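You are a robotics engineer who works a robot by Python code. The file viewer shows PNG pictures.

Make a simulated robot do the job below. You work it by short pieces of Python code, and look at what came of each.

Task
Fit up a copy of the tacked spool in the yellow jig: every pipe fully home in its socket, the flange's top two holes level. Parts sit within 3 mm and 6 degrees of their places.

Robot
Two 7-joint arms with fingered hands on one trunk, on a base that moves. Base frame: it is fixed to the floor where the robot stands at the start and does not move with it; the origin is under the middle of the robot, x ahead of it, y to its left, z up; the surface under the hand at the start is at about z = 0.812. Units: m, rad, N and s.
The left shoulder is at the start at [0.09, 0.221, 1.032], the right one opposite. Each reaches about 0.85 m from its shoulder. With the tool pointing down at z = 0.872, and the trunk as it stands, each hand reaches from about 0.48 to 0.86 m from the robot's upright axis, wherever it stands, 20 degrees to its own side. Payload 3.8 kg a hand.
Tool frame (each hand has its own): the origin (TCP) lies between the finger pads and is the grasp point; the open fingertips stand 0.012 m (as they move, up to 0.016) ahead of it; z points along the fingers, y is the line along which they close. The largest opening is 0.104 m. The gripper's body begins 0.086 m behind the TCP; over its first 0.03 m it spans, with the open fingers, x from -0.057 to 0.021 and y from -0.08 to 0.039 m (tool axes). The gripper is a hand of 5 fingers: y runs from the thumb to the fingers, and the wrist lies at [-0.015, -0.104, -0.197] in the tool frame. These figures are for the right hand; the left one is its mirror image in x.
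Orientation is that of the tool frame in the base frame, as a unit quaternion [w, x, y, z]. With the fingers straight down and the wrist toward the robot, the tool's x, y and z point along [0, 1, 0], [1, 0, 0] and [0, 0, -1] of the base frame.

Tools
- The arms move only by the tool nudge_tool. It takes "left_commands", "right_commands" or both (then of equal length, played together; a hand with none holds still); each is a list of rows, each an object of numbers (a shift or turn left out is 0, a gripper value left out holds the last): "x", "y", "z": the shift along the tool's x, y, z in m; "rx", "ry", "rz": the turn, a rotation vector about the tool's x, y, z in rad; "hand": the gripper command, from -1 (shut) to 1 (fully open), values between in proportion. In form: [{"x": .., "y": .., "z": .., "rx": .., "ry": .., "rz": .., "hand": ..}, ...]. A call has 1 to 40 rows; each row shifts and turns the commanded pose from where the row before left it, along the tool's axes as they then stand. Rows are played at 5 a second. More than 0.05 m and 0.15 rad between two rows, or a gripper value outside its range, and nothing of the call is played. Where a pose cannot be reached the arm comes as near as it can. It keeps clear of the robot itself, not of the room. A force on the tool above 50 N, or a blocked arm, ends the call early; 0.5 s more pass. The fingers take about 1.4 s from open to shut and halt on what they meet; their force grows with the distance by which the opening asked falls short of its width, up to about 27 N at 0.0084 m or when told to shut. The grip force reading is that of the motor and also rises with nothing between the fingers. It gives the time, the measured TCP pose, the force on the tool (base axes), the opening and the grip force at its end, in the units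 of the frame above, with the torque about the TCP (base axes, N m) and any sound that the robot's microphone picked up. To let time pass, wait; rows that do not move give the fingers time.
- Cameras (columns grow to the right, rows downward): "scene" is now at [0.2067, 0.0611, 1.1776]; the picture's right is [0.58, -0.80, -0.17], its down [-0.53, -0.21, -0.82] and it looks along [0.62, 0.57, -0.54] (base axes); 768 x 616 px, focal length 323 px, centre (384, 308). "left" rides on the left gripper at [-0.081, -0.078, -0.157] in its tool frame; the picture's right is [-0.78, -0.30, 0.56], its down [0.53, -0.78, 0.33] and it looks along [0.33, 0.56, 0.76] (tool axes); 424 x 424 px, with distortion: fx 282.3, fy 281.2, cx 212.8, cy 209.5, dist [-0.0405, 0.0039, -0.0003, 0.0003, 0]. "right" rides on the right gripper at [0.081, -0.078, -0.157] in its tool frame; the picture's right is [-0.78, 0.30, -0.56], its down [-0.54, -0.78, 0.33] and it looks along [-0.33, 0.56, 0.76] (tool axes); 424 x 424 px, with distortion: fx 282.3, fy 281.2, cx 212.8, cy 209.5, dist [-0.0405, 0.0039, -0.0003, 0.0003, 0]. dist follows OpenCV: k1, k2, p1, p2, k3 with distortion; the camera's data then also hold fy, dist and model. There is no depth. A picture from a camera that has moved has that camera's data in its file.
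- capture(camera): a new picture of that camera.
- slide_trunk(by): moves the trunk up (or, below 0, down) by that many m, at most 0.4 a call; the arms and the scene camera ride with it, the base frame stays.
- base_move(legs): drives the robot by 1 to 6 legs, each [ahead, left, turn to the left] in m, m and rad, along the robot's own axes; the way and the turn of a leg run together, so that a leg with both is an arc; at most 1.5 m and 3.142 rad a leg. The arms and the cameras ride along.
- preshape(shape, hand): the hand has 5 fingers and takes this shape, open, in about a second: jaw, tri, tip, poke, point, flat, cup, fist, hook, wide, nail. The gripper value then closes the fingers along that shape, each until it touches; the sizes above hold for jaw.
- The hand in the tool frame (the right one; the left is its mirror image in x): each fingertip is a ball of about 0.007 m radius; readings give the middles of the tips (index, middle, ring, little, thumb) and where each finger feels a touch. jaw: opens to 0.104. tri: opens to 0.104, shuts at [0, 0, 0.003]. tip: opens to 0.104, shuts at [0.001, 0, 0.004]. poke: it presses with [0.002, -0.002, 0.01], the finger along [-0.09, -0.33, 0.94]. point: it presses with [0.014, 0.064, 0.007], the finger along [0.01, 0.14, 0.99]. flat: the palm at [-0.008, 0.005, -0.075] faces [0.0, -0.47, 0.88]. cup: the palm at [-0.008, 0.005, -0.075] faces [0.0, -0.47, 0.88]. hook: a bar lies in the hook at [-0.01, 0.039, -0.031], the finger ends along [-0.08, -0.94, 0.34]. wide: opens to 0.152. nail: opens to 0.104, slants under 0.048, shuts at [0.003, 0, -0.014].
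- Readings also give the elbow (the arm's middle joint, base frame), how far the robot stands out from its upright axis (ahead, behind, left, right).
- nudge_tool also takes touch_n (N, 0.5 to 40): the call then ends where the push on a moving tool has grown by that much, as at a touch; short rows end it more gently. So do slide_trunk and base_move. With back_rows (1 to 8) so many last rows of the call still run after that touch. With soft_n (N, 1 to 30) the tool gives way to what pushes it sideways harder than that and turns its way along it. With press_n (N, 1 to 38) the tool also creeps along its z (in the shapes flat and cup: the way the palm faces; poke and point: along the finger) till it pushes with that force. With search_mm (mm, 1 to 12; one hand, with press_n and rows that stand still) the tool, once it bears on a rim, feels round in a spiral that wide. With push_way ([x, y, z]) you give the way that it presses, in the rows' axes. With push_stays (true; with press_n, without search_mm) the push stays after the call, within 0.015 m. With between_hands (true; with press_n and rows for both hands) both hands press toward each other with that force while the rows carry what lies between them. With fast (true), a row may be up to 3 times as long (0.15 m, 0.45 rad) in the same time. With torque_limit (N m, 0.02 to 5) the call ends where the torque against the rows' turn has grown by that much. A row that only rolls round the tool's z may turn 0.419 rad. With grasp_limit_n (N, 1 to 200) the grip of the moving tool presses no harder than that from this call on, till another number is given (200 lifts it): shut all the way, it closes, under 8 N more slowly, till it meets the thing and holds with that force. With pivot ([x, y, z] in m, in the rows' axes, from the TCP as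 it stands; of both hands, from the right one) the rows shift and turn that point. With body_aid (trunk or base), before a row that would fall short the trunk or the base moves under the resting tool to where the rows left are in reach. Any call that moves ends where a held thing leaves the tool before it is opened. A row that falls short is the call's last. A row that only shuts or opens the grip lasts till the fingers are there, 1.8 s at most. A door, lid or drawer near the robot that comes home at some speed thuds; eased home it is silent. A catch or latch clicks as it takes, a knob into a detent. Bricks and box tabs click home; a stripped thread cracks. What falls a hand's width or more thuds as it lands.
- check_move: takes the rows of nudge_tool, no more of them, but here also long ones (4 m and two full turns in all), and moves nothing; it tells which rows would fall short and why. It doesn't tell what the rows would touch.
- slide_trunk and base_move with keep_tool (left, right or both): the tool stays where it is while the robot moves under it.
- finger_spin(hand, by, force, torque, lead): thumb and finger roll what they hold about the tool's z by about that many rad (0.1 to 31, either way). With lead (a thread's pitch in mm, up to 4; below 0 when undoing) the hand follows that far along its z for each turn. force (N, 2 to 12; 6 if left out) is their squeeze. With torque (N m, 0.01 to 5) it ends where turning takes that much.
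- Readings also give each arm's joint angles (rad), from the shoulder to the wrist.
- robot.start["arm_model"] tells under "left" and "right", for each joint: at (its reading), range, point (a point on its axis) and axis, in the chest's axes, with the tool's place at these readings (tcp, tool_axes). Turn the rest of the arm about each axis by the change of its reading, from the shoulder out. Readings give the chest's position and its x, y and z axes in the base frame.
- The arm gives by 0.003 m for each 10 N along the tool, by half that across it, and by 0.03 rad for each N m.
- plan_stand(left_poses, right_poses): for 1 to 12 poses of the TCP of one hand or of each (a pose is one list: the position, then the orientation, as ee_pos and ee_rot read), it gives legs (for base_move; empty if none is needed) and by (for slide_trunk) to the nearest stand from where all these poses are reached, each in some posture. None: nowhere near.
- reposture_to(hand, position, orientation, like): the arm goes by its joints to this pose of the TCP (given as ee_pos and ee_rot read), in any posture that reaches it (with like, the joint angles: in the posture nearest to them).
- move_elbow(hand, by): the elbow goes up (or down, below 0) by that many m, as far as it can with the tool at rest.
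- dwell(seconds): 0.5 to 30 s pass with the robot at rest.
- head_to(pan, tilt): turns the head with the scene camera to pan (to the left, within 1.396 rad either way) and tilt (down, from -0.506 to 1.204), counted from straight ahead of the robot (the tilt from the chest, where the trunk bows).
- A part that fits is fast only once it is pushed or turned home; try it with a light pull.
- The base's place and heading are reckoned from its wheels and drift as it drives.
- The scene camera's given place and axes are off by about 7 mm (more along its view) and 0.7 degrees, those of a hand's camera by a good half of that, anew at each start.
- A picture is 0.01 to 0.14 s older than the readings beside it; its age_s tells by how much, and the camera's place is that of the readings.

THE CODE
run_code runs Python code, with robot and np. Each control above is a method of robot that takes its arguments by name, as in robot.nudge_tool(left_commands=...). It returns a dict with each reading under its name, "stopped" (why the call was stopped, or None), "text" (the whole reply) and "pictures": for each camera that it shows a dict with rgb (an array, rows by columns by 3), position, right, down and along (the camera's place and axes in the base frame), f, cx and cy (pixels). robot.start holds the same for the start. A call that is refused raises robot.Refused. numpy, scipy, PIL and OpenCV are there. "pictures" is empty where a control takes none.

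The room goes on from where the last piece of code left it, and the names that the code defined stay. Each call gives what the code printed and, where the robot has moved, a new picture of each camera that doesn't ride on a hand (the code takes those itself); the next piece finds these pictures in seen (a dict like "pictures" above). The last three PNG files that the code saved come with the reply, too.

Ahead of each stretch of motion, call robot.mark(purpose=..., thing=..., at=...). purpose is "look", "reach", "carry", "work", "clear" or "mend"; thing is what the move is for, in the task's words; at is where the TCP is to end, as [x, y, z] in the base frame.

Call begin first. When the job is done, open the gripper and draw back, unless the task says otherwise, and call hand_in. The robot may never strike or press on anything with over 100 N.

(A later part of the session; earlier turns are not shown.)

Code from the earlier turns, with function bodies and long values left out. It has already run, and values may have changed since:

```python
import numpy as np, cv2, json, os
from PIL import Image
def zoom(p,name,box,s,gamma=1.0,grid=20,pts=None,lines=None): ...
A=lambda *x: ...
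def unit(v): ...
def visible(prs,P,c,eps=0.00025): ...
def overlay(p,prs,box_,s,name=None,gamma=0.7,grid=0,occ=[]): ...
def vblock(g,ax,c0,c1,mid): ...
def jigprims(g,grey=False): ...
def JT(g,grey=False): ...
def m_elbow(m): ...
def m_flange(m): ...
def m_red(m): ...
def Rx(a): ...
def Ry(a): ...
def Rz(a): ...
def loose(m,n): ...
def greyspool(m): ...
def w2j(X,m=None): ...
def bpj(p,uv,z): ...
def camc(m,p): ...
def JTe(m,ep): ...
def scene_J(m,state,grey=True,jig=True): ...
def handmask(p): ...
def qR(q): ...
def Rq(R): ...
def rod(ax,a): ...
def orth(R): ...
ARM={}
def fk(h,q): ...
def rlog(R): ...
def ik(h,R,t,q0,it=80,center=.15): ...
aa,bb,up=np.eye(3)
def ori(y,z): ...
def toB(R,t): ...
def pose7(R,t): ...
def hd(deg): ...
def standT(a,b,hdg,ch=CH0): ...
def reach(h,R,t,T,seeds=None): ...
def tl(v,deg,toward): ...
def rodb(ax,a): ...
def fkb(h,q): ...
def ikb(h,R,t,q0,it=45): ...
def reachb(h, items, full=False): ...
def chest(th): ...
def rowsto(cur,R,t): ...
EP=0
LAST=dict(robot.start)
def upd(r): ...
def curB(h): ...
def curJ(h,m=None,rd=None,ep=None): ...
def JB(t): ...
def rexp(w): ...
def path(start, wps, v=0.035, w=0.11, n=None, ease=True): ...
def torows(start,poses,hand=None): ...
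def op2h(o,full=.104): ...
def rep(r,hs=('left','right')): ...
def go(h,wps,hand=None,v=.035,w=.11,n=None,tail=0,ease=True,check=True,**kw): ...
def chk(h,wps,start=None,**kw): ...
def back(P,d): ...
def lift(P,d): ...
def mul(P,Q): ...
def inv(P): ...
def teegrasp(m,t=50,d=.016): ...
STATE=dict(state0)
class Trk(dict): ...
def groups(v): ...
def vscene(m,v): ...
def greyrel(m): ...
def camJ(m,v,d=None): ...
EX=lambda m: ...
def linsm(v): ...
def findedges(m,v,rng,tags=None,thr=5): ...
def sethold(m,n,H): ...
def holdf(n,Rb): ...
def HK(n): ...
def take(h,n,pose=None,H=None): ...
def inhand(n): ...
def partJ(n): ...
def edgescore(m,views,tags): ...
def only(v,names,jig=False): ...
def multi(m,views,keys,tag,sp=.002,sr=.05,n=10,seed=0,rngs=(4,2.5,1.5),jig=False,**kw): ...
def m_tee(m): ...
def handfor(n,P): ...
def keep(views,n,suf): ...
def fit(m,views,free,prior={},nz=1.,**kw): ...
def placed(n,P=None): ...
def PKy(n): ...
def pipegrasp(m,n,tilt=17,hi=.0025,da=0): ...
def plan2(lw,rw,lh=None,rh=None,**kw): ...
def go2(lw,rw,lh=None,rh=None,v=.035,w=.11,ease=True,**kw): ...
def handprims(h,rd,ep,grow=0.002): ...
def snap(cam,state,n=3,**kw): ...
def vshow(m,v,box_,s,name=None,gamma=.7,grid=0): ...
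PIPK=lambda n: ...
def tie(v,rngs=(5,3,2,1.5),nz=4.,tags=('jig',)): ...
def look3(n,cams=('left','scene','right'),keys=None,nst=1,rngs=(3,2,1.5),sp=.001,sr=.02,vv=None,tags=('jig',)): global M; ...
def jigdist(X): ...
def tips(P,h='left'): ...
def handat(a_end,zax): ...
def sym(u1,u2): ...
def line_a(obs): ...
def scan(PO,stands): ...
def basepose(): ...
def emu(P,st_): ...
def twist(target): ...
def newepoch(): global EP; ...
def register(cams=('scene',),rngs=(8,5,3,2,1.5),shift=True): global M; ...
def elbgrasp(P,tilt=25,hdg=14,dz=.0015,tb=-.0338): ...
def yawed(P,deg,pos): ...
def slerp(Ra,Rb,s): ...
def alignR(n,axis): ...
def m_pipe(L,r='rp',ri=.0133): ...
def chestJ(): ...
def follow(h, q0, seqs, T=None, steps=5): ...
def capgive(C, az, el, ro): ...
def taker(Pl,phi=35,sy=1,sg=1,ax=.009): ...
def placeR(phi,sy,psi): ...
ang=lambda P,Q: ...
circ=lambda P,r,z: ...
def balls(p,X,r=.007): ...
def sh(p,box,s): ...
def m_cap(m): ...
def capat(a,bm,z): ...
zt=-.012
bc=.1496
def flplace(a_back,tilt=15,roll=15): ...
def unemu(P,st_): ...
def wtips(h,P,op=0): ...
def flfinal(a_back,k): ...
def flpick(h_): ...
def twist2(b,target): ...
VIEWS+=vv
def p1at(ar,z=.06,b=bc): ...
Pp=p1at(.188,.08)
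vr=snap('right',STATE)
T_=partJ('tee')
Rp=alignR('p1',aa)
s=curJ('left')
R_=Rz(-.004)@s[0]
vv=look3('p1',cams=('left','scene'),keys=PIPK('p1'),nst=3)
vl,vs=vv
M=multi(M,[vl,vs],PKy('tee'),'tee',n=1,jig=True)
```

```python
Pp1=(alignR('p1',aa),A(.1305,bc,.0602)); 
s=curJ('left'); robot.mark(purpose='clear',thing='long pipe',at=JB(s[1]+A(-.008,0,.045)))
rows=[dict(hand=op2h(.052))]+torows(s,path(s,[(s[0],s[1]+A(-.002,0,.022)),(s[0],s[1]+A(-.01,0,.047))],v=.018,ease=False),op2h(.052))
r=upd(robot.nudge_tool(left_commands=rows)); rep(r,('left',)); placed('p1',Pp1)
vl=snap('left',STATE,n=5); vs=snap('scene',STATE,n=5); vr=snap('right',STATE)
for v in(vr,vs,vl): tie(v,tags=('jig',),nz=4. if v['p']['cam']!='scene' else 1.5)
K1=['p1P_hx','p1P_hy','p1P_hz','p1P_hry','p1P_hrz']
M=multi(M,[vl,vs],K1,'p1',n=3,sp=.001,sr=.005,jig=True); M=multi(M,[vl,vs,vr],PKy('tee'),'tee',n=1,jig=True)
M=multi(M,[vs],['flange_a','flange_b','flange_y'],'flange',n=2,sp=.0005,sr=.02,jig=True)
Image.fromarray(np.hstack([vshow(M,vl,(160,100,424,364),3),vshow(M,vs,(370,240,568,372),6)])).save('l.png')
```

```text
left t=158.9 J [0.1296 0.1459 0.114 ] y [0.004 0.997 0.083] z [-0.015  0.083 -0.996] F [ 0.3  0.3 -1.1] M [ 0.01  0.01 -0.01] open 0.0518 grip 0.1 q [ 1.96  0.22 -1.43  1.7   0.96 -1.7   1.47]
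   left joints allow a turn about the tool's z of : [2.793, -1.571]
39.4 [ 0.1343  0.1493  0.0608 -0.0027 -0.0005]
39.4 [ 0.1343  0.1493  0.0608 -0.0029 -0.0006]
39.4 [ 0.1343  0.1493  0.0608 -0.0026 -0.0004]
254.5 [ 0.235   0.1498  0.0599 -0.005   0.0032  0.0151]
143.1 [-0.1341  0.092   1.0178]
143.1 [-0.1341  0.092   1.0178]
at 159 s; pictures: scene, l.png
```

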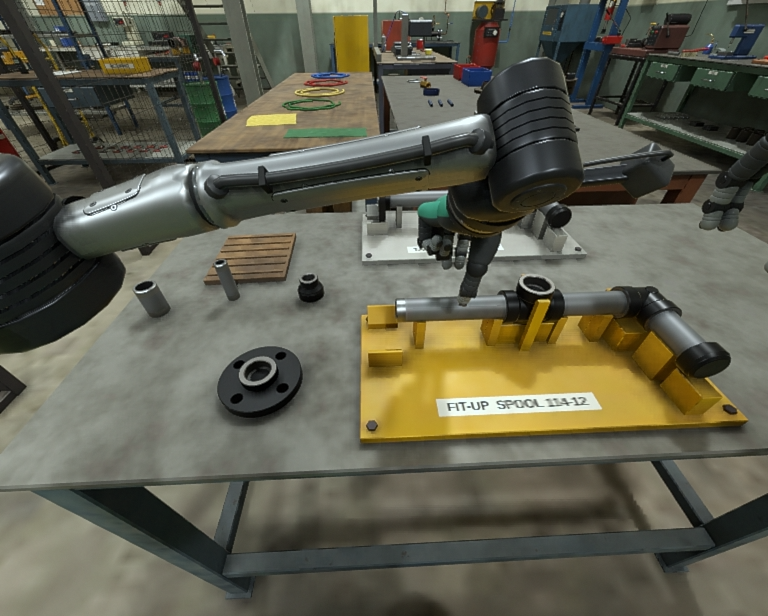

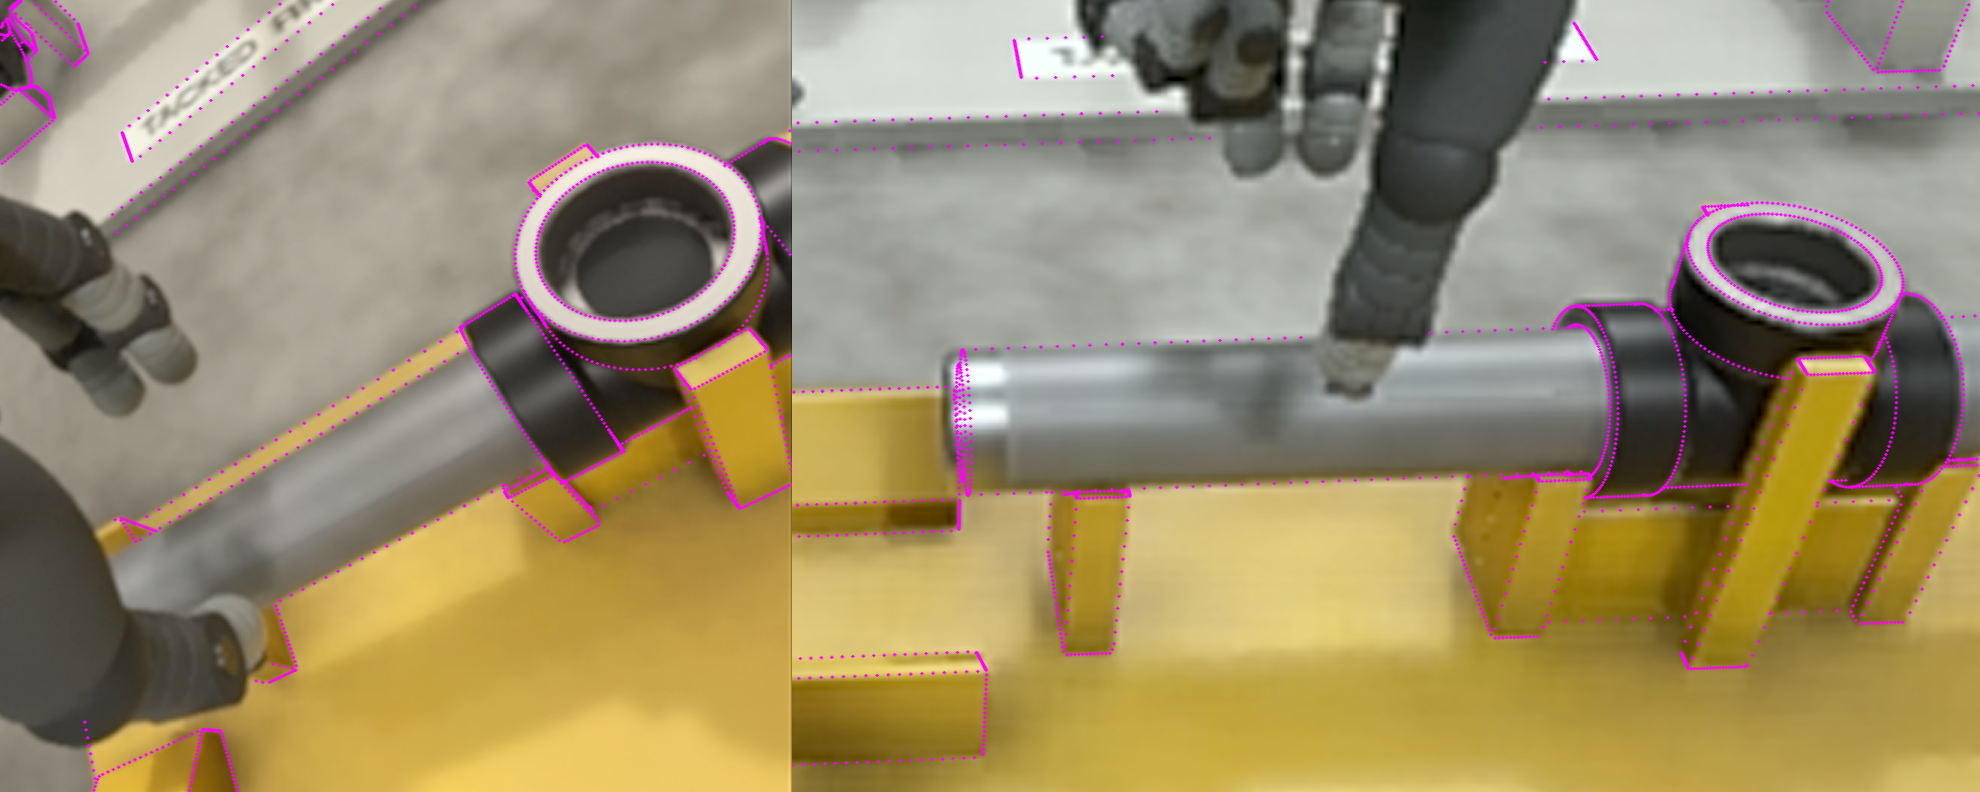

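```python
M['p1P_hx']=.1306; M['p1P_hz']=.0603; M['p1P_hy']=.1495
def armtrack(h,q0,poses):
    T=chestJ(); q=np.array(q0,float)[None]; out=[]
    for P in poses:
        q,e,ps=ikb(h,(T[0].T@P[0])[None],((P[1]-T[1])@T[0])[None],q,it=30); X=ps[0]@T[0].T+T[1]; sx=1 if h=='right' else -1
        f=lambda *x:P[1]+P[0]@A(sx*x[0],x[1],x[2])
        segs=[(X[1],X[3],.06),(X[3],X[5],.05),(X[5],f(-.015,-.03,-.1),.05),(f(-.02,.0,-.08),f(-.02,.075,-.02),.035),(f(0,-.03,-.08),f(0,-.08,-.01),.02),(f(0,-.08,-.16),f(.09,-.078,-.165),.028)]
        out.append((segs,q[0].copy(),e[0]))
    return out
def segd(a,b,c,d):
    u=np.linspace(0,1,9)[:,None]; return np.linalg.norm((a+(b-a)*u)[:,None]-(c+(d-c)*u)[None],axis=2).min()
def gap(sa,sb): return min((segd(a,b,c,d)-r1-r2,i,j) for i,(a,b,r1) in enumerate(sa) for j,(c,d,r2) in enumerate(sb))
def both(lp,rp,ql=None,qr=None):
    L=armtrack('left',LAST['left_joint angles'] if ql is None else ql,lp); R=armtrack('right',LAST['right_joint angles'] if qr is None else qr,rp)
    mg=lambda h,q:np.minimum(q-ARM[h]['lo'],ARM[h]['hi']-q).min()
    for l,r in zip(L,R): print('gap %.3f %d %d'%gap(l[0],r[0]),' mL %.2f mR %.2f e %.4f %.4f'%(mg('left',l[1]),mg('right',r[1]),l[2],r[2]),'elb',l[0][0][1],r[0][0][1])
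    return L[-1][1],R[-1][1]
FP=A(M['flange_a'],M['flange_b'],zt); FL0=(Rz(M['flange_y']),FP)
HP=112; FG=flpick(HP); HR=mul(inv(FG),FL0); HL=mul(inv(flplace(.04)),flfinal(.04,3))
ax=unit(A(1,.03,-.08)); w=np.cross(aa,ax); PH=(rexp(ax*np.radians(15))@rexp(unit(w)*np.arccos(ax@aa))@flfinal(0,3)[0],A(.01,.16,.205))
PLh=mul(PH,inv(HL)); PRh=mul(PH,inv(HR)); print(PLh,PRh)
LW=(PLh[0],A(-.27,.27,.25))
sl,sr=curJ('left'),curJ('right')
lw=[(slerp(sl[0],LW[0],.35),A(-.02,.2,.19)),LW]; rw=[(slerp(sr[0],FG[0],.6),A(.0,.08,.17)),lift(FG,.045)]
n=max(len(path(sl,lw)),len(path(sr,rw))); print(n)
ql2,qr2=both(path(sl,lw,n=n),path(sr,rw,n=n))
print('carry')
lw2=[back(PLh,.06)]; rw2=[lift(FG,.04),(slerp(FG[0],PRh[0],.3),A(-.08,.11,.15)),PRh]
n=max(len(path(LW,lw2)),len(path(FG,rw2))); print(n)
ql3,qr3=both(path(LW,lw2,n=n),path(FG,rw2,n=n),ql2,qr2); print(ql3,qr3)
```

```text
(array([[-0.339 ,  0.014 ,  0.9407],
       [ 0.474 ,  0.8662,  0.158 ],
       [-0.8126,  0.4994, -0.3003]]), array([0.0173, 0.1565, 0.2109])) (array([[ 0.0046, -0.085 , -0.9964],
       [ 0.9158,  0.4005, -0.0299],
       [ 0.4015, -0.9124,  0.0797]]), array([0.021 , 0.1667, 0.2069]))
18
gap 0.058 5 5  mL 0.44 mR 0.41 e 0.0000 0.0000 elb [-0.2231 -0.0062  0.2904] [ 0.5287 -0.2712  0.2519]
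gap 0.050 5 5  mL 0.50 mR 0.39 e 0.0000 0.0000 elb [-0.2517 -0.0105  0.2915] [ 0.5249 -0.2556  0.2535]
gap 0.042 5 5  mL 0.54 mR 0.36 e 0.0000 0.0000 elb [-0.2853 -0.0167  0.2814] [ 0.5182 -0.2366  0.2607]
gap 0.038 5 5  mL 0.58 mR 0.35 e 0.0000 0.0000 elb [-0.3161 -0.0258  0.2684] [ 0.509  -0.217   0.2706]
gap 0.039 5 5  mL 0.54 mR 0.34 e 0.0000 0.0000 elb [-0.3441 -0.0378  0.2546] [ 0.497  -0.1969  0.2821]
gap 0.043 5 5  mL 0.51 mR 0.35 e 0.0000 0.0000 elb [-0.3694 -0.0526  0.2411] [ 0.4819 -0.1767  0.2941]
gap 0.051 5 5  mL 0.50 mR 0.37 e 0.0000 0.0000 elb [-0.3922 -0.07    0.2283] [ 0.4638 -0.157   0.3058]
gap 0.061 5 5  mL 0.50 mR 0.40 e 0.0000 0.0000 elb [-0.4125 -0.0896  0.2172] [ 0.4429 -0.1384  0.3166]
gap 0.071 5 5  mL 0.51 mR 0.44 e 0.0000 0.0000 elb [-0.4297 -0.1101  0.2085] [ 0.4197 -0.1213  0.3259]
gap 0.083 5 5  mL 0.54 mR 0.49 e 0.0000 0.0000 elb [-0.4437 -0.1304  0.2024] [ 0.3947 -0.1059  0.3331]
gap 0.095 5 5  mL 0.58 mR 0.55 e 0.0000 0.0000 elb [-0.4541 -0.1484  0.198 ] [ 0.3685 -0.0925  0.3378]
gap 0.092 4 3  mL 0.64 mR 0.58 e 0.0000 0.0000 elb [-0.4608 -0.1622  0.1929] [ 0.3421 -0.081   0.3393]
gap 0.089 4 3  mL 0.71 mR 0.63 e 0.0000 0.0000 elb [-0.4632 -0.1699  0.1817] [ 0.3193 -0.0709  0.3346]
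gap 0.094 4 3  mL 0.79 mR 0.61 e 0.0000 0.0000 elb [-0.4557 -0.1671  0.1503] [ 0.2993 -0.0622  0.3262]
gap 0.107 4 3  mL 0.89 mR 0.54 e 0.0000 0.0000 elb [-0.4273 -0.1491  0.1005] [ 0.2801 -0.0548  0.3154]
gap 0.123 4 3  mL 0.93 mR 0.48 e 0.0000 0.0000 elb [-0.3944 -0.1272  0.0723] [ 0.2604 -0.0487  0.303 ]
gap 0.133 0 5  mL 0.82 mR 0.42 e 0.0000 0.0000 elb [-0.3732 -0.1102  0.0652] [ 0.2436 -0.0451  0.292 ]
gap 0.120 0 5  mL 0.77 mR 0.39 e 0.0000 0.0000 elb [-0.3636 -0.1018  0.0645] [ 0.2359 -0.0439  0.2869]
carry
23
gap 0.107 0 5  mL 0.76 mR 0.38 e 0.0000 0.0000 elb [-0.3595 -0.1012  0.0608] [ 0.2336 -0.0403  0.2699]
gap 0.118 0 5  mL 0.77 mR 0.39 e 0.0000 0.0000 elb [-0.3565 -0.104   0.0546] [ 0.2356 -0.0431  0.2835]
gap 0.111 4 3  mL 0.79 mR 0.43 e 0.0000 0.0000 elb [-0.3541 -0.1082  0.0477] [ 0.2462 -0.0462  0.2961]
gap 0.101 4 3  mL 0.81 mR 0.49 e 0.0000 0.0000 elb [-0.3521 -0.1126  0.0413] [ 0.2635 -0.0478  0.2992]
gap 0.097 4 3  mL 0.83 mR 0.54 e 0.0000 0.0000 elb [-0.3505 -0.1171  0.0355] [ 0.2794 -0.0491  0.2981]
gap 0.096 4 3  mL 0.85 mR 0.59 e 0.0000 0.0000 elb [-0.349  -0.1216  0.0302] [ 0.2942 -0.0506  0.295 ]
gap 0.097 4 3  mL 0.82 mR 0.64 e 0.0000 0.0000 elb [-0.3477 -0.126   0.0252] [ 0.3081 -0.0523  0.2907]
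gap 0.099 4 3  mL 0.77 mR 0.68 e 0.0000 0.0000 elb [-0.3465 -0.1304  0.0207] [ 0.3212 -0.0544  0.2857]
gap 0.102 4 3  mL 0.73 mR 0.73 e 0.0000 0.0000 elb [-0.3456 -0.1348  0.0166] [ 0.3331 -0.0567  0.28  ]
gap 0.104 4 3  mL 0.68 mR 0.77 e 0.0000 0.0000 elb [-0.3449 -0.139   0.0129] [ 0.3443 -0.0593  0.2737]
gap 0.107 4 3  mL 0.64 mR 0.79 e 0.0000 0.0000 elb [-0.3444 -0.1432  0.0096] [ 0.3548 -0.0621  0.2669]
gap 0.100 4 4  mL 0.60 mR 0.80 e 0.0000 0.0000 elb [-0.3442 -0.1472  0.0066] [ 0.3647 -0.0652  0.2596]
gap 0.092 4 4  mL 0.56 mR 0.81 e 0.0000 0.0000 elb [-0.3442 -0.1511  0.0041] [ 0.3739 -0.0685  0.2519]
gap 0.085 4 4  mL 0.53 mR 0.83 e 0.0000 0.0000 elb [-0.3445 -0.1548  0.0019] [ 0.3827 -0.0722  0.244 ]
gap 0.079 4 4  mL 0.49 mR 0.85 e 0.0000 0.0000 elb [-0.345  -0.1583  0.0001] [ 0.3909 -0.0761  0.2359]
gap 0.075 4 4  mL 0.45 mR 0.87 e 0.0000 0.0000 elb [-0.3458 -0.1616 -0.0013] [ 0.3988 -0.0804  0.2277]
gap 0.073 4 4  mL 0.42 mR 0.87 e 0.0000 0.0000 elb [-0.3469 -0.1646 -0.0023] [ 0.4063 -0.0851  0.2195]
gap 0.073 4 4  mL 0.39 mR 0.86 e 0.0000 0.0000 elb [-0.3481 -0.1672 -0.0029] [ 0.4134 -0.0901  0.2115]
gap 0.075 4 4  mL 0.36 mR 0.85 e 0.0000 0.0000 elb [-0.3495 -0.1694 -0.0031] [ 0.4202 -0.0954  0.2037]
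gap 0.080 4 4  mL 0.33 mR 0.83 e 0.0000 0.0000 elb [-0.351  -0.1712 -0.0031] [ 0.4267 -0.101   0.1964]
gap 0.087 4 4  mL 0.30 mR 0.82 e 0.0000 0.0000 elb [-0.3523 -0.1724 -0.0028] [ 0.433  -0.1069  0.1896]
gap 0.081 3 4  mL 0.28 mR 0.80 e 0.0000 0.0000 elb [-0.3538 -0.1731 -0.0021] [ 0.4377 -0.1118  0.1845]
gap 0.078 3 4  mL 0.27 mR 0.80 e 0.0000 0.0000 elb [-0.3562 -0.1735 -0.0006] [ 0.4395 -0.1138  0.1819]
[ 0.6021  0.6152 -0.0055  2.2447  1.2425 -0.7704  0.7309] [ 1.6571  0.737  -1.1329  1.7175 -1.1611  0.9441 -1.0504]
at 159 s; pictures: none, as the robot has not moved
```

```python
LW=(slerp(sl[0],PLh[0],.7),A(-.19,.27,.25))
lw=[(slerp(sl[0],LW[0],.45),A(-.0,.19,.19)),LW]; rw=[(slerp(sr[0],FG[0],.6),A(.02,.07,.17)),lift(FG,.045)]
n=max(len(path(sl,lw)),len(path(sr,rw))); print(n)
# the left hand leads: it is done after 12 rows
lp=path(sl,lw,n=13)+[LW]*(n-13); rp=path(sr,rw,n=n)
ql2,qr2=both(lp,rp)
print('carry')
lw2=[(slerp(LW[0],PLh[0],.7),A(-.14,.22,.245)),back(PLh,.06)]
n2=max(len(path(LW,lw2)),len(path(FG,rw2))); print(n2)
ql3,qr3=both([LW]*6+path(LW,lw2,n=n2-6),path(FG,rw2,n=n2),ql2,qr2); print(ql3,qr3)
a_,b_=torows(sl,lp),torows(sr,rp); a_=[x if x else dict(x=0.) for x in a_]
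print(robot.check_move(left_commands=a_,right_commands=b_)['text'])
```

```text
18
gap 0.058 5 5  mL 0.44 mR 0.41 e 0.0000 0.0000 elb [-0.2254 -0.0063  0.2902] [ 0.5287 -0.2715  0.2518]
gap 0.049 5 5  mL 0.50 mR 0.38 e 0.0000 0.0000 elb [-0.2592 -0.0118  0.2903] [ 0.5252 -0.2567  0.2531]
gap 0.045 5 5  mL 0.56 mR 0.36 e 0.0000 0.0000 elb [-0.2988 -0.0206  0.2781] [ 0.5189 -0.2384  0.2598]
gap 0.048 5 5  mL 0.54 mR 0.34 e 0.0000 0.0000 elb [-0.3341 -0.0336  0.2626] [ 0.5103 -0.2194  0.2692]
gap 0.058 5 5  mL 0.51 mR 0.33 e 0.0000 0.0000 elb [-0.365  -0.0501  0.2469] [ 0.4989 -0.1997  0.2802]
gap 0.073 5 5  mL 0.49 mR 0.34 e 0.0000 0.0000 elb [-0.3911 -0.0693  0.2326] [ 0.4846 -0.1798  0.2918]
gap 0.090 5 5  mL 0.50 mR 0.35 e 0.0000 0.0000 elb [-0.4122 -0.0893  0.2209] [ 0.4673 -0.1603  0.3033]
gap 0.107 5 5  mL 0.54 mR 0.38 e 0.0000 0.0000 elb [-0.4284 -0.1083  0.2122] [ 0.4473 -0.1416  0.3139]
gap 0.125 5 5  mL 0.59 mR 0.41 e 0.0000 0.0000 elb [-0.4401 -0.1247  0.2056] [ 0.4248 -0.1243  0.3231]
gap 0.144 5 5  mL 0.66 mR 0.45 e 0.0000 0.0000 elb [-0.4475 -0.1367  0.1996] [ 0.4005 -0.1086  0.3304]
gap 0.149 4 3  mL 0.76 mR 0.50 e 0.0000 0.0000 elb [-0.4505 -0.1429  0.1913] [ 0.3749 -0.0948  0.3354]
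gap 0.143 4 3  mL 0.84 mR 0.55 e 0.0000 0.0000 elb [-0.4481 -0.1416  0.1785] [ 0.3498 -0.0826  0.3359]
gap 0.130 4 3  mL 0.88 mR 0.60 e 0.0000 0.0000 elb [-0.4423 -0.1364  0.1644] [ 0.327  -0.0719  0.3314]
gap 0.114 4 3  mL 0.88 mR 0.63 e 0.0000 0.0000 elb [-0.4362 -0.1313  0.1529] [ 0.3055 -0.0626  0.3237]
gap 0.107 4 3  mL 0.88 mR 0.56 e 0.0000 0.0000 elb [-0.4302 -0.1267  0.1432] [ 0.2843 -0.0548  0.3138]
gap 0.104 4 3  mL 0.88 mR 0.48 e 0.0000 0.0000 elb [-0.4249 -0.1228  0.1356] [ 0.2625 -0.0486  0.3021]
gap 0.104 4 3  mL 0.88 mR 0.42 e 0.0000 0.0000 elb [-0.4205 -0.1198  0.13  ] [ 0.2442 -0.045   0.2917]
gap 0.105 4 3  mL 0.88 mR 0.39 e 0.0000 0.0000 elb [-0.4172 -0.1176  0.1259] [ 0.2359 -0.0439  0.2869]
carry
23
gap 0.120 1 5  mL 0.88 mR 0.38 e 0.0000 0.0000 elb [-0.4147 -0.1159  0.123 ] [ 0.2336 -0.0403  0.2699]
gap 0.108 4 2  mL 0.88 mR 0.39 e 0.0000 0.0000 elb [-0.4128 -0.1148  0.1211] [ 0.2356 -0.0431  0.2835]
gap 0.088 4 3  mL 0.88 mR 0.43 e 0.0000 0.0000 elb [-0.4116 -0.114   0.1197] [ 0.2462 -0.0462  0.2961]
gap 0.081 4 3  mL 0.88 mR 0.49 e 0.0000 0.0000 elb [-0.4107 -0.1134  0.1187] [ 0.2635 -0.0478  0.2992]
gap 0.083 4 3  mL 0.88 mR 0.54 e 0.0000 0.0000 elb [-0.4101 -0.113   0.1181] [ 0.2794 -0.0491  0.2981]
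gap 0.089 4 3  mL 0.88 mR 0.59 e 0.0000 0.0000 elb [-0.4096 -0.1128  0.1177] [ 0.2942 -0.0506  0.295 ]
gap 0.094 4 3  mL 0.87 mR 0.64 e 0.0000 0.0000 elb [-0.4093 -0.1145  0.114 ] [ 0.3081 -0.0523  0.2907]
gap 0.098 4 3  mL 0.83 mR 0.68 e 0.0000 0.0000 elb [-0.4082 -0.1182  0.1057] [ 0.3212 -0.0544  0.2857]
gap 0.102 4 3  mL 0.80 mR 0.73 e 0.0000 0.0000 elb [-0.4052 -0.1223  0.0947] [ 0.3331 -0.0567  0.28  ]
gap 0.106 4 3  mL 0.76 mR 0.77 e 0.0000 0.0000 elb [-0.4006 -0.1258  0.0827] [ 0.3443 -0.0593  0.2737]
gap 0.110 4 3  mL 0.73 mR 0.79 e 0.0000 0.0000 elb [-0.3944 -0.1292  0.0701] [ 0.3548 -0.0621  0.2669]
gap 0.112 4 3  mL 0.68 mR 0.80 e 0.0000 0.0000 elb [-0.3873 -0.133   0.0571] [ 0.3647 -0.0652  0.2596]
gap 0.106 4 4  mL 0.64 mR 0.81 e 0.0000 0.0000 elb [-0.3802 -0.1376  0.0449] [ 0.3739 -0.0685  0.2519]
gap 0.095 4 4  mL 0.59 mR 0.83 e 0.0000 0.0000 elb [-0.375  -0.1419  0.036 ] [ 0.3827 -0.0722  0.244 ]
gap 0.086 4 4  mL 0.54 mR 0.85 e 0.0000 0.0000 elb [-0.3709 -0.1462  0.0287] [ 0.3909 -0.0761  0.2359]
gap 0.079 4 4  mL 0.50 mR 0.87 e 0.0000 0.0000 elb [-0.3677 -0.1505  0.0227] [ 0.3988 -0.0804  0.2277]
gap 0.075 4 4  mL 0.46 mR 0.87 e 0.0000 0.0000 elb [-0.3653 -0.1547  0.0178] [ 0.4063 -0.0851  0.2195]
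gap 0.073 4 4  mL 0.42 mR 0.86 e 0.0000 0.0000 elb [-0.3635 -0.1588  0.0136] [ 0.4134 -0.0901  0.2115]
gap 0.074 4 4  mL 0.38 mR 0.85 e 0.0000 0.0000 elb [-0.3622 -0.1627  0.0101] [ 0.4202 -0.0954  0.2037]
gap 0.079 4 4  mL 0.34 mR 0.83 e 0.0000 0.0000 elb [-0.3612 -0.1664  0.0071] [ 0.4267 -0.101   0.1964]
gap 0.086 4 4  mL 0.31 mR 0.82 e 0.0000 0.0000 elb [-0.3602 -0.17    0.0043] [ 0.433  -0.1069  0.1896]
gap 0.082 3 4  mL 0.28 mR 0.80 e 0.0000 0.0000 elb [-0.3597 -0.1728  0.0024] [ 0.4377 -0.1118  0.1845]
gap 0.078 3 4  mL 0.27 mR 0.80 e 0.0000 0.0000 elb [-0.3608 -0.1741  0.0025] [ 0.4395 -0.1138  0.1819]
[ 0.6023  0.6352 -0.0129  2.2447  1.2475 -0.7533  0.7393] [ 1.6571  0.737  -1.1329  1.7175 -1.1611  0.9441 -1.0504]
every row is in reach
left fingertips at the last pose, as now bent (base frame): [[0.575, 0.574, 1.077], [0.577, 0.587, 1.066], [0.517, 0.628, 1.077], [0.514, 0.64, 1.073], [0.515, 0.566, 1.047]]
right fingertips at the last pose, as now bent (base frame): [[0.412, 0.501, 0.853], [0.423, 0.488, 0.853], [0.399, 0.446, 0.912], [0.405, 0.436, 0.919], [0.359, 0.445, 0.854]]
at 159 s; pictures: scene
```

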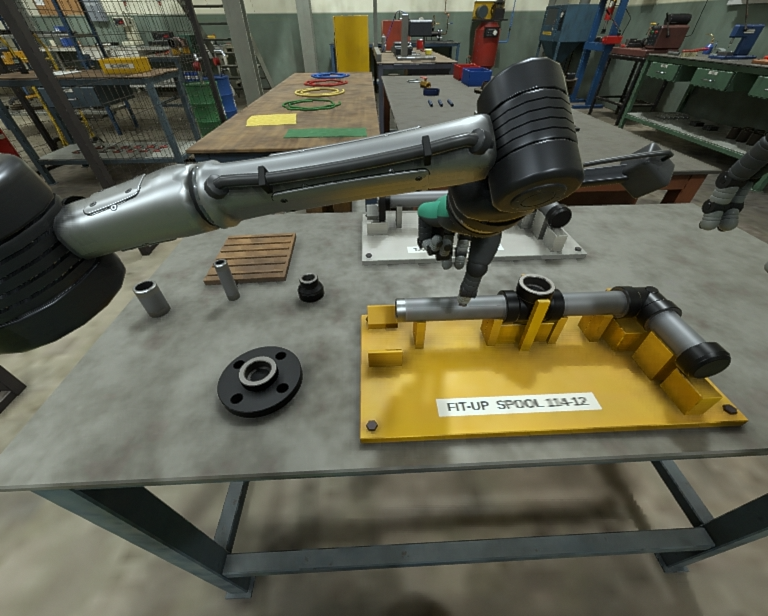

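```python
robot.mark(purpose='reach',thing='flange',at=JB(FG[1]))
try:
    r=upd(robot.preshape(shape='wide',hand='both'))
except robot.Refused as e:
    print('refused',e); r=upd(robot.preshape(shape='wide',hand='right')); r=upd(robot.preshape(shape='wide',hand='left'))
print(LAST['left_shape'],LAST['right_shape'],LAST['right_fingertips'],LAST['right_opening'])
sl,sr=curJ('left'),curJ('right')
lp=path(sl,lw,n=14)+[LW]*6; rp=[sr]*2+path(sr,rw,n=18)
hw=op2h(.128,.152)
a_=torows(sl,lp,(1,op2h(.135,.152))); b_=torows(sr,rp,(1,hw))
c=robot.check_move(left_commands=a_,right_commands=b_); print(c['text'].split('\n')[0])
if 'short' not in c['text']:
    r=upd(robot.nudge_tool(left_commands=a_,right_commands=b_)); rep(r)
    print(LAST['right_fingertips']); print('elbows',(np.array([LAST['left_elbow'],LAST['right_elbow']])-JTe(M,EP)[1])@JTe(M,EP)[0])
    vr=snap('right',STATE,n=5); vs=snap('scene',STATE); vl=snap('left',STATE)
    Image.fromarray(np.hstack([vshow(M,vl,(0,0,424,424),2),vshow(M,vr,(0,0,424,424),2)])).save('l.png')
```

```text
refused no such shape or hand
wide wide [[0.0058, 0.0831, -0.0131], [-0.0108, 0.0831, -0.0129], [-0.0271, 0.084, -0.017], [-0.046, 0.0764, -0.0352], [0.0003, -0.0835, -0.0143]] 0.1516
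every row is in reach
left t=165.9 J [-0.1914  0.267   0.2518] y [0.067 0.919 0.388] z [ 0.753  0.209 -0.624] F [-0.1  0.4  0.8] M [ 0.01  0.02 -0.01] open 0.1342 grip 0.0 q [ 1.6   1.26 -0.94  1.64  1.96 -0.71  0.36]
right t=165.9 J [-0.1403  0.0887  0.0464] y [-0.374  0.927 -0.003] z [-0.004 -0.004 -1.   ] F [-0.  -0.9  0. ] M [-0.01  0.01  0.04] open 0.1277 grip 0.0 q [ 2.19 -0.02 -1.76  1.65 -1.9   1.14 -1.8 ]
   left joints allow a turn about the tool's z of : [1.571, -2.443]
   right joints allow a turn about the tool's z of : [1.047, -0.698]
[[0.0065, 0.0709, -0.0034], [-0.0109, 0.0709, -0.0036], [-0.0285, 0.0709, -0.0067], [-0.0423, 0.0688, -0.0287], [0.0002, -0.0706, -0.0063]]
elbows [[-0.4569 -0.1496  0.2011]
 [ 0.2321 -0.048   0.3049]]
at 166 s; pictures: scene, l.png
```

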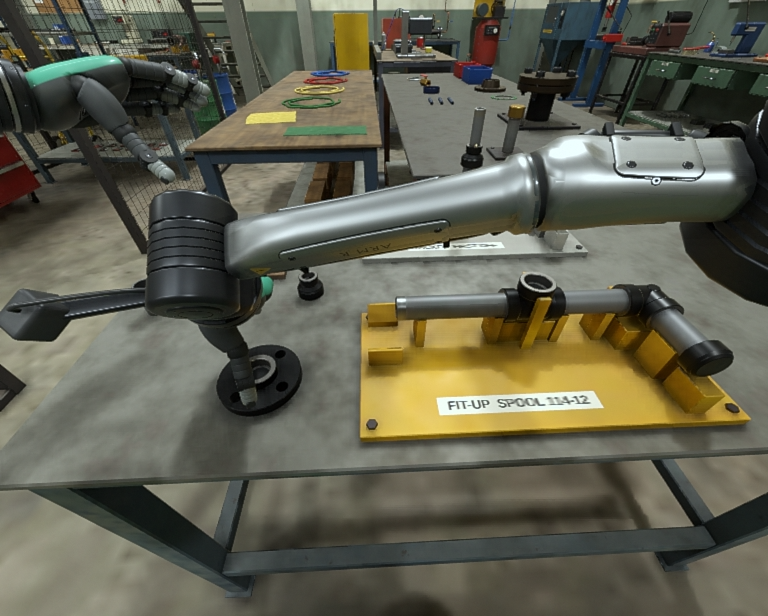

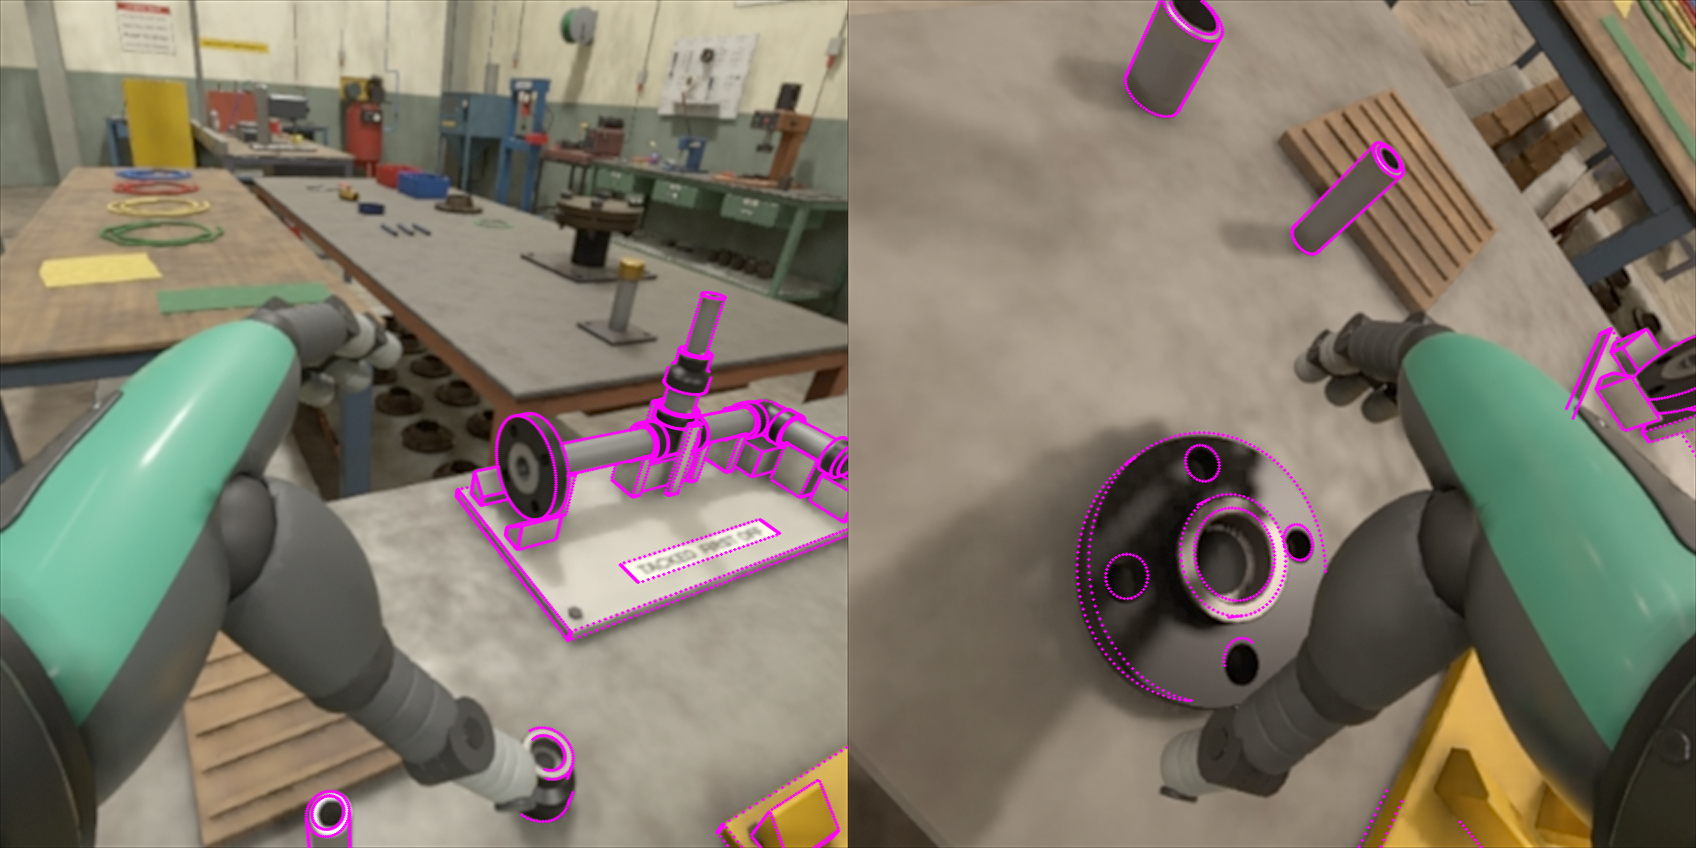

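```python
VIEWS+= [vl,vr]
tie(vr,tags=('flange','p4','p5','jig'),nz=4.); print('shift',np.round(1000*(camJ(M,vr)['position']-camJ(M,dict(vr,nz=0))['position']),1),np.round(vr['nz'][3:]*1000,1))
v0=dict(vr,nz=np.zeros(6))
Mx=multi(M,[v0],['flange_a','flange_b','flange_y'],'flange',n=2,sp=.0005,sr=.02,jig=True)
My=multi(M,[v0],['flange_a','flange_b','flange_y','zt'],'flange',n=2,sp=.0005,sr=.02,jig=True)
Image.fromarray(np.hstack([vshow(My,v0,(100,205,250,365),5.5),zoom(vr['p'],None,(100,205,250,365),5.5,gamma=.5,grid=0)])).save('l.png')
zoom(vl['p'],'g.png',(225,135,385,285),6,gamma=.5,grid=0)
```

```text
shift [-0.8  1.  -1.8] [ 2.1  3.  -0.9]
70.9 [-0.1329  0.0909  1.0186]
70.9 [-0.1329  0.0909  1.0187]
79.9 [-0.1334  0.09    1.0179 -0.0093]
79.9 [-0.1334  0.09    1.018  -0.0093]
at 166 s; pictures: l.png, g.png
```

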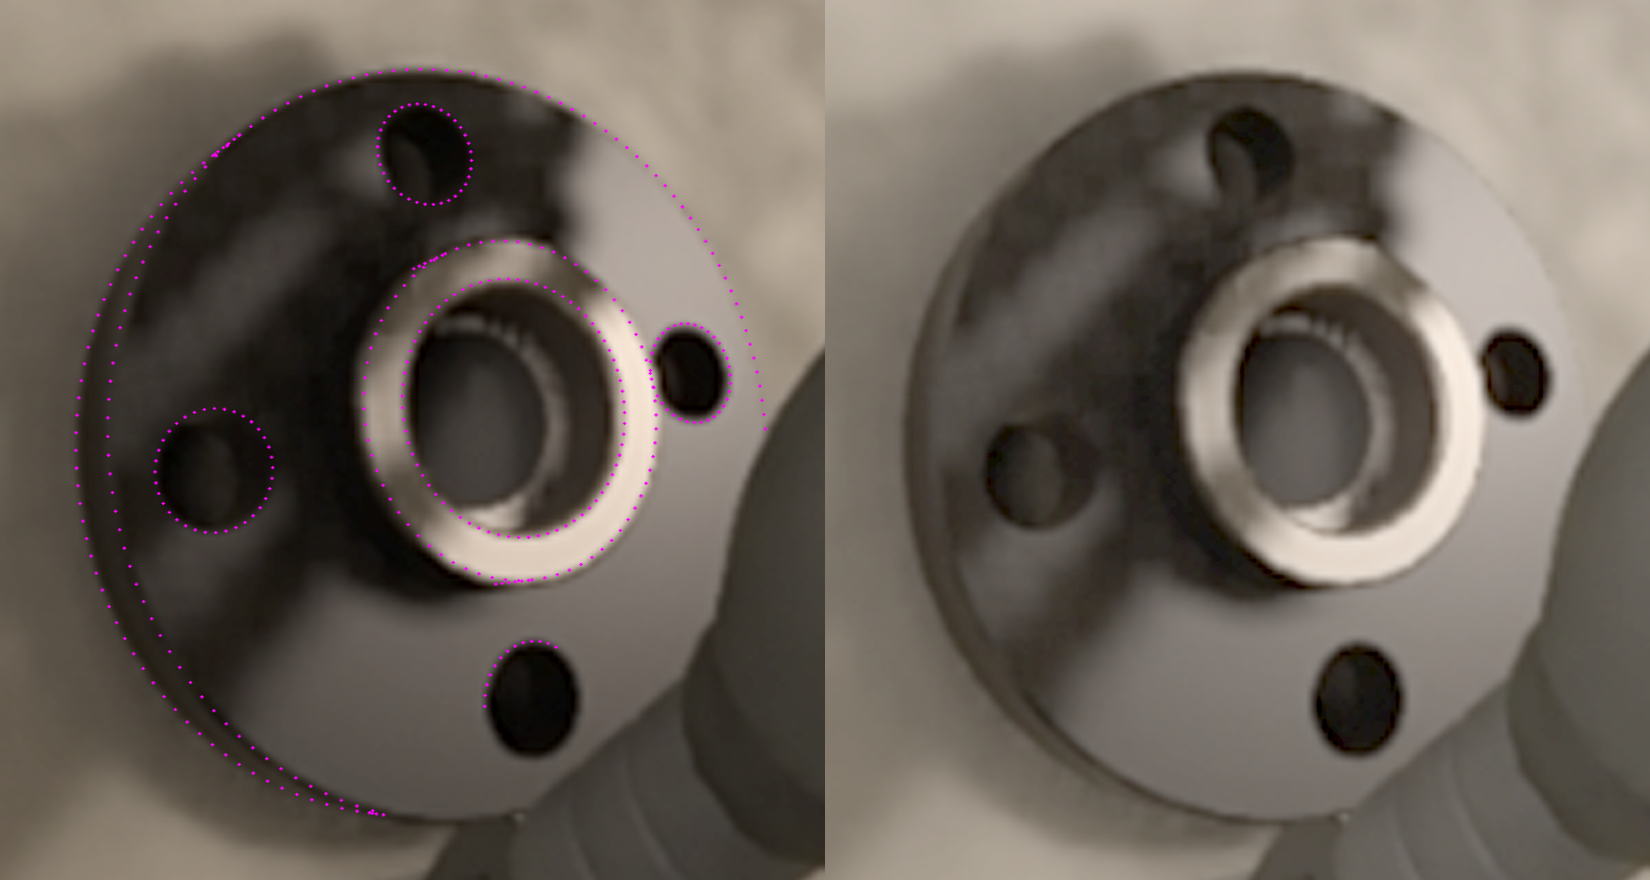

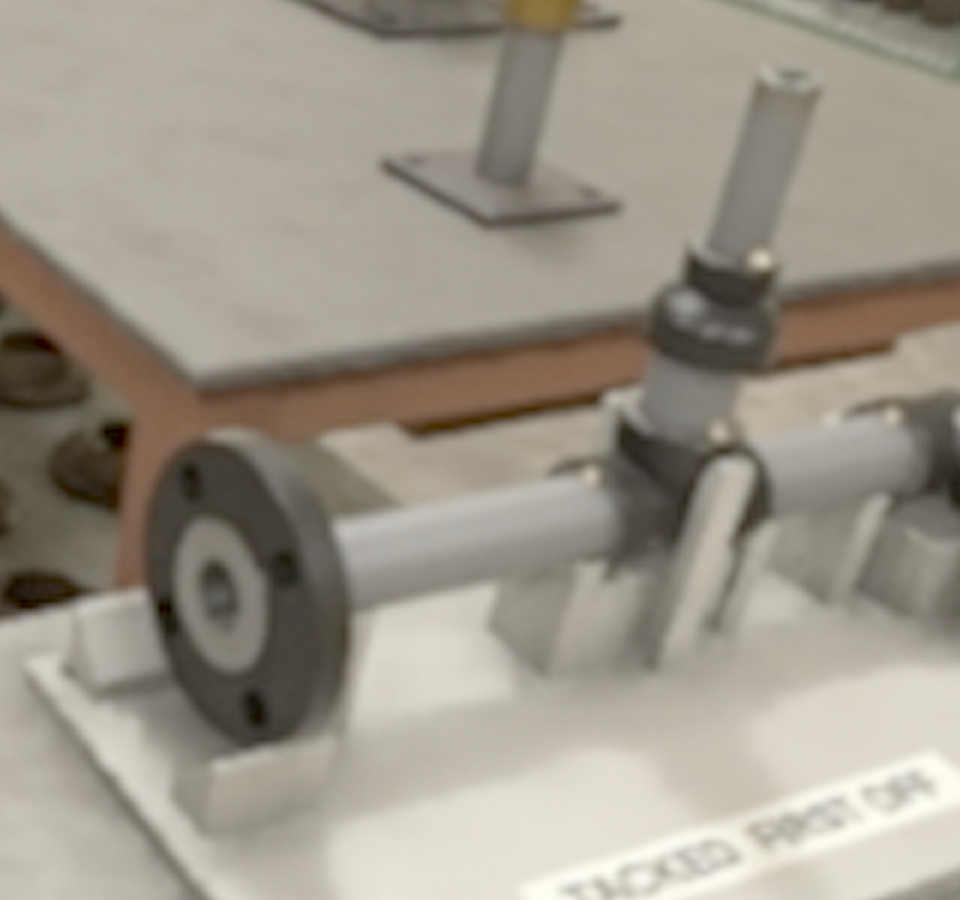

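```python
R_=ori(hd(HP),-up); FG=(R_,A(-.1334,.090,.0017)-R_@A(-.007,0,0)); FLr=(Rz(1.018),A(-.1334,.090,-.0093))
robot.mark(purpose='reach',thing='flange',at=JB(FG[1]))
s=curJ('right'); rows=torows(s,path(s,[FG],v=.012),op2h(.126,.152))+[dict(hand=-1.),dict(x=0.),dict(x=0.)]
r=upd(robot.nudge_tool(right_commands=rows)); rep(r,('right',)); print(LAST['right_fingertips'])
take('right','flange',pose=FLr); print(inhand('flange'))
Pc=partJ('flange'); TR=tips(curJ('right'),'right'); X=(TR-Pc[1])@Pc[0]; print('tips r,h',np.c_[np.hypot(X[:,0],X[:,1]),X[:,2]])
vr=snap('right',STATE,n=5); vs=snap('scene',STATE,n=5); vr['nz']=np.zeros(6); tie(vs,nz=1.5)
Image.fromarray(np.hstack([vshow(M,vr,(90,140,330,380),3.5),vshow(M,vs,(200,320,320,440),7)])).save('l.png')
```

```text
right t=169.5 J [-0.1407  0.0894  0.0021] y [-0.374  0.927 -0.001] z [-0.001 -0.001 -1.   ] F [-2.4  2.2  4.3] M [-0.27 -0.08  0.05] open 0.0992 grip 27.0 q [ 2.08 -0.02 -1.78  1.66 -2.02  1.14 -1.76]
   left_mean force : [-0.04, 0.04, 0.21]
   right_mean force : [1.32, 1.25, 3.98]
   right_touch : [[0.0052, 0.0524, 0.0012], [-0.0113, 0.0541, 0.0042], [-0.0266, 0.0503, 0.0012], None, [0.0003, -0.0529, 0.0014]]
   right joints allow a turn about the tool's z of : [1.047, -0.698]
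[[0.0064, 0.0561, 0.0031], [-0.0115, 0.0578, 0.0034], [-0.0277, 0.056, -0.0001], [-0.0419, 0.0489, -0.0148], [-0.0007, -0.0582, 0.0021]]
(array([[-0.8052,  0.5929,  0.0018],
       [ 0.5929,  0.8052, -0.0008],
       [-0.002 ,  0.0004, -1.    ]]), array([-0.007 , -0.0022,  0.0114]))
tips r,h [[0.0598 0.0083]
 [0.0601 0.0079]
 [0.0617 0.0114]
 [0.0619 0.0261]
 [0.0564 0.0093]]
at 169 s; pictures: scene, l.png
```

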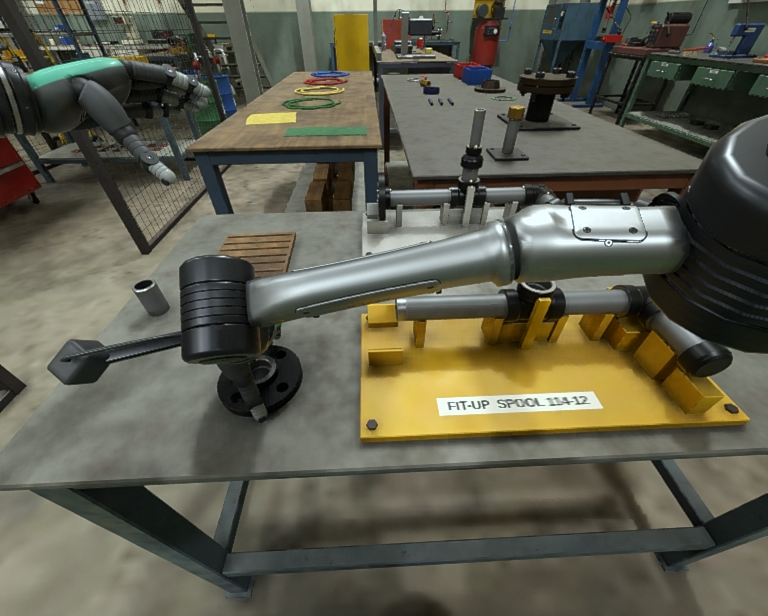

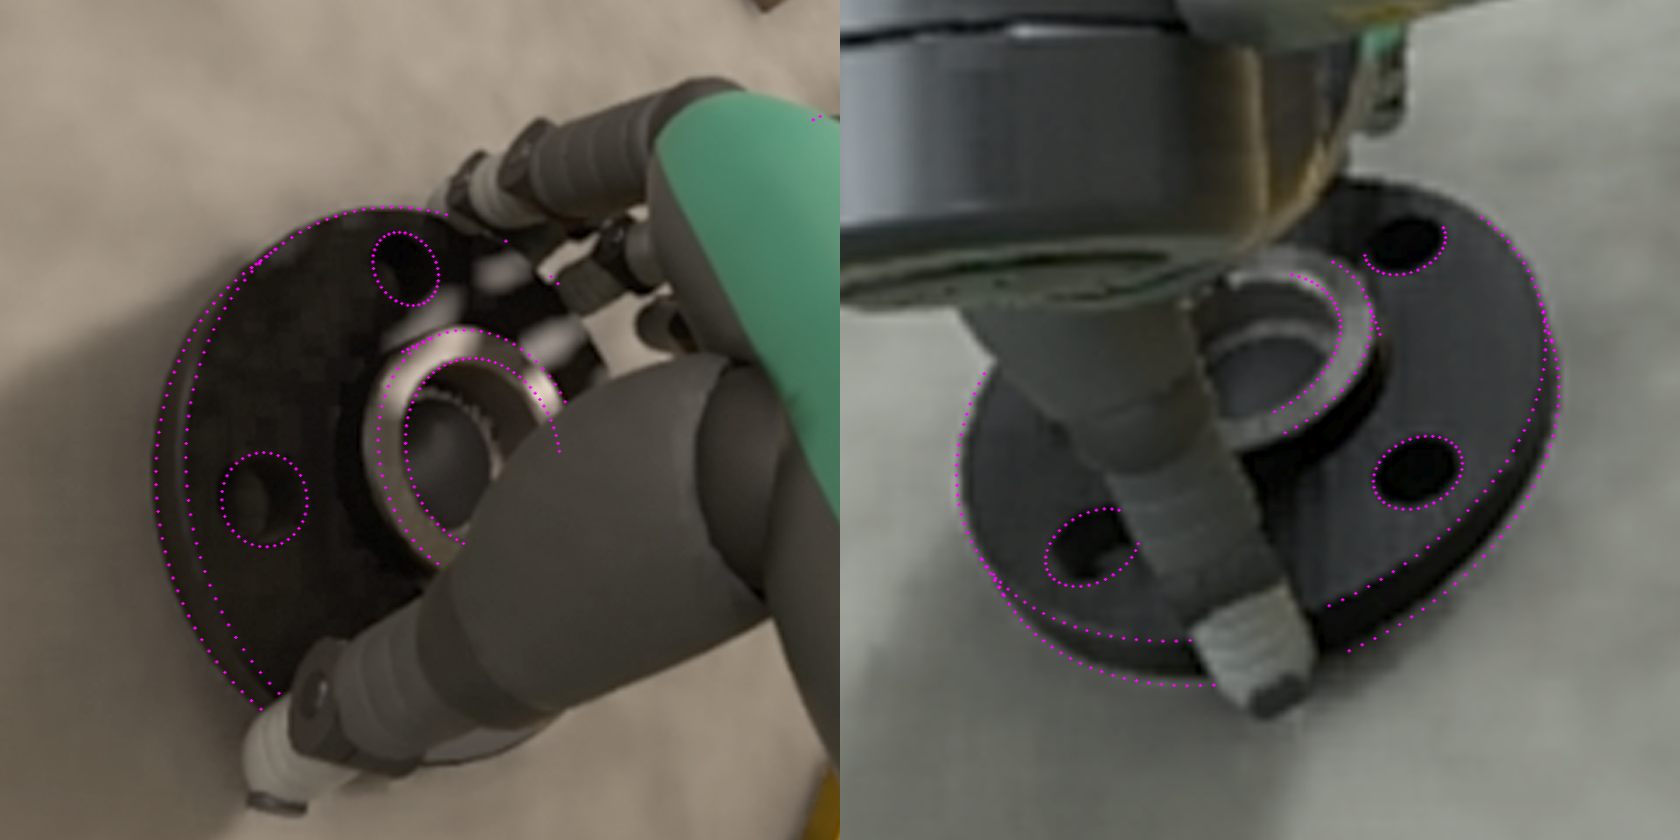

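```python
s=curJ('right'); robot.mark(purpose='carry',thing='flange',at=JB(PRh[1]))
r=go('right',[lift(s,.035)],v=.012); print(LAST['right_fingertips'])
vr=snap('right',STATE,n=5); vs=snap('scene',STATE,n=5); vr['nz']=np.zeros(6); tie(vs,nz=1.5)
FK=HK('flange')
Mx=multi(M,[vr],FK,'flange',n=3,sp=.001,sr=.01,jig=True); print(STATE['flange'][1](Mx))
Image.fromarray(np.hstack([vshow(Mx,vr,(90,140,330,380),3.5),vshow(Mx,vs,(190,300,310,420),7)])).save('l.png')
```

```text
STOPPED stopped in row 5 (right hand): the held thing left the tool; the commanded pose is now the measured one
right t=171.0 J [-0.14    0.088   0.0338] y [-0.374  0.927  0.004] z [-0.002  0.004 -1.   ] F [0.4 0.7 0.3] M [-0.02 -0.    0.  ] open 0.0116 grip 0.1 q [ 2.12 -0.01 -1.74  1.67 -1.97  1.18 -1.79]
   right joints allow a turn about the tool's z of : [1.047, -0.698]
   stopped in row 5 (right hand) : the held thing left the tool; the commanded pose is now the measured one
[[0.0059, 0.0119, 0.0042], [-0.0116, 0.013, 0.0038], [-0.0276, 0.0373, 0.0014], [-0.0422, 0.0302, -0.0124], [-0.0003, -0.0106, 0.0028]]
16.0 [-0.0063 -0.0014  0.0185  0.0774 -0.0474  0.056 ]
13.4 [-0.0088 -0.0032  0.0137  0.0342  0.0083  0.0227]
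13.4 [-0.0049 -0.0064  0.0103  0.1213 -0.0065  0.0881]
(array([[-0.8372,  0.5449,  0.047 ],
       [ 0.5469,  0.8336,  0.0779],
       [ 0.0032,  0.0909, -0.9959]]), array([-0.0063, -0.0014,  0.0185]))
at 171 s; pictures: scene, l.png
```

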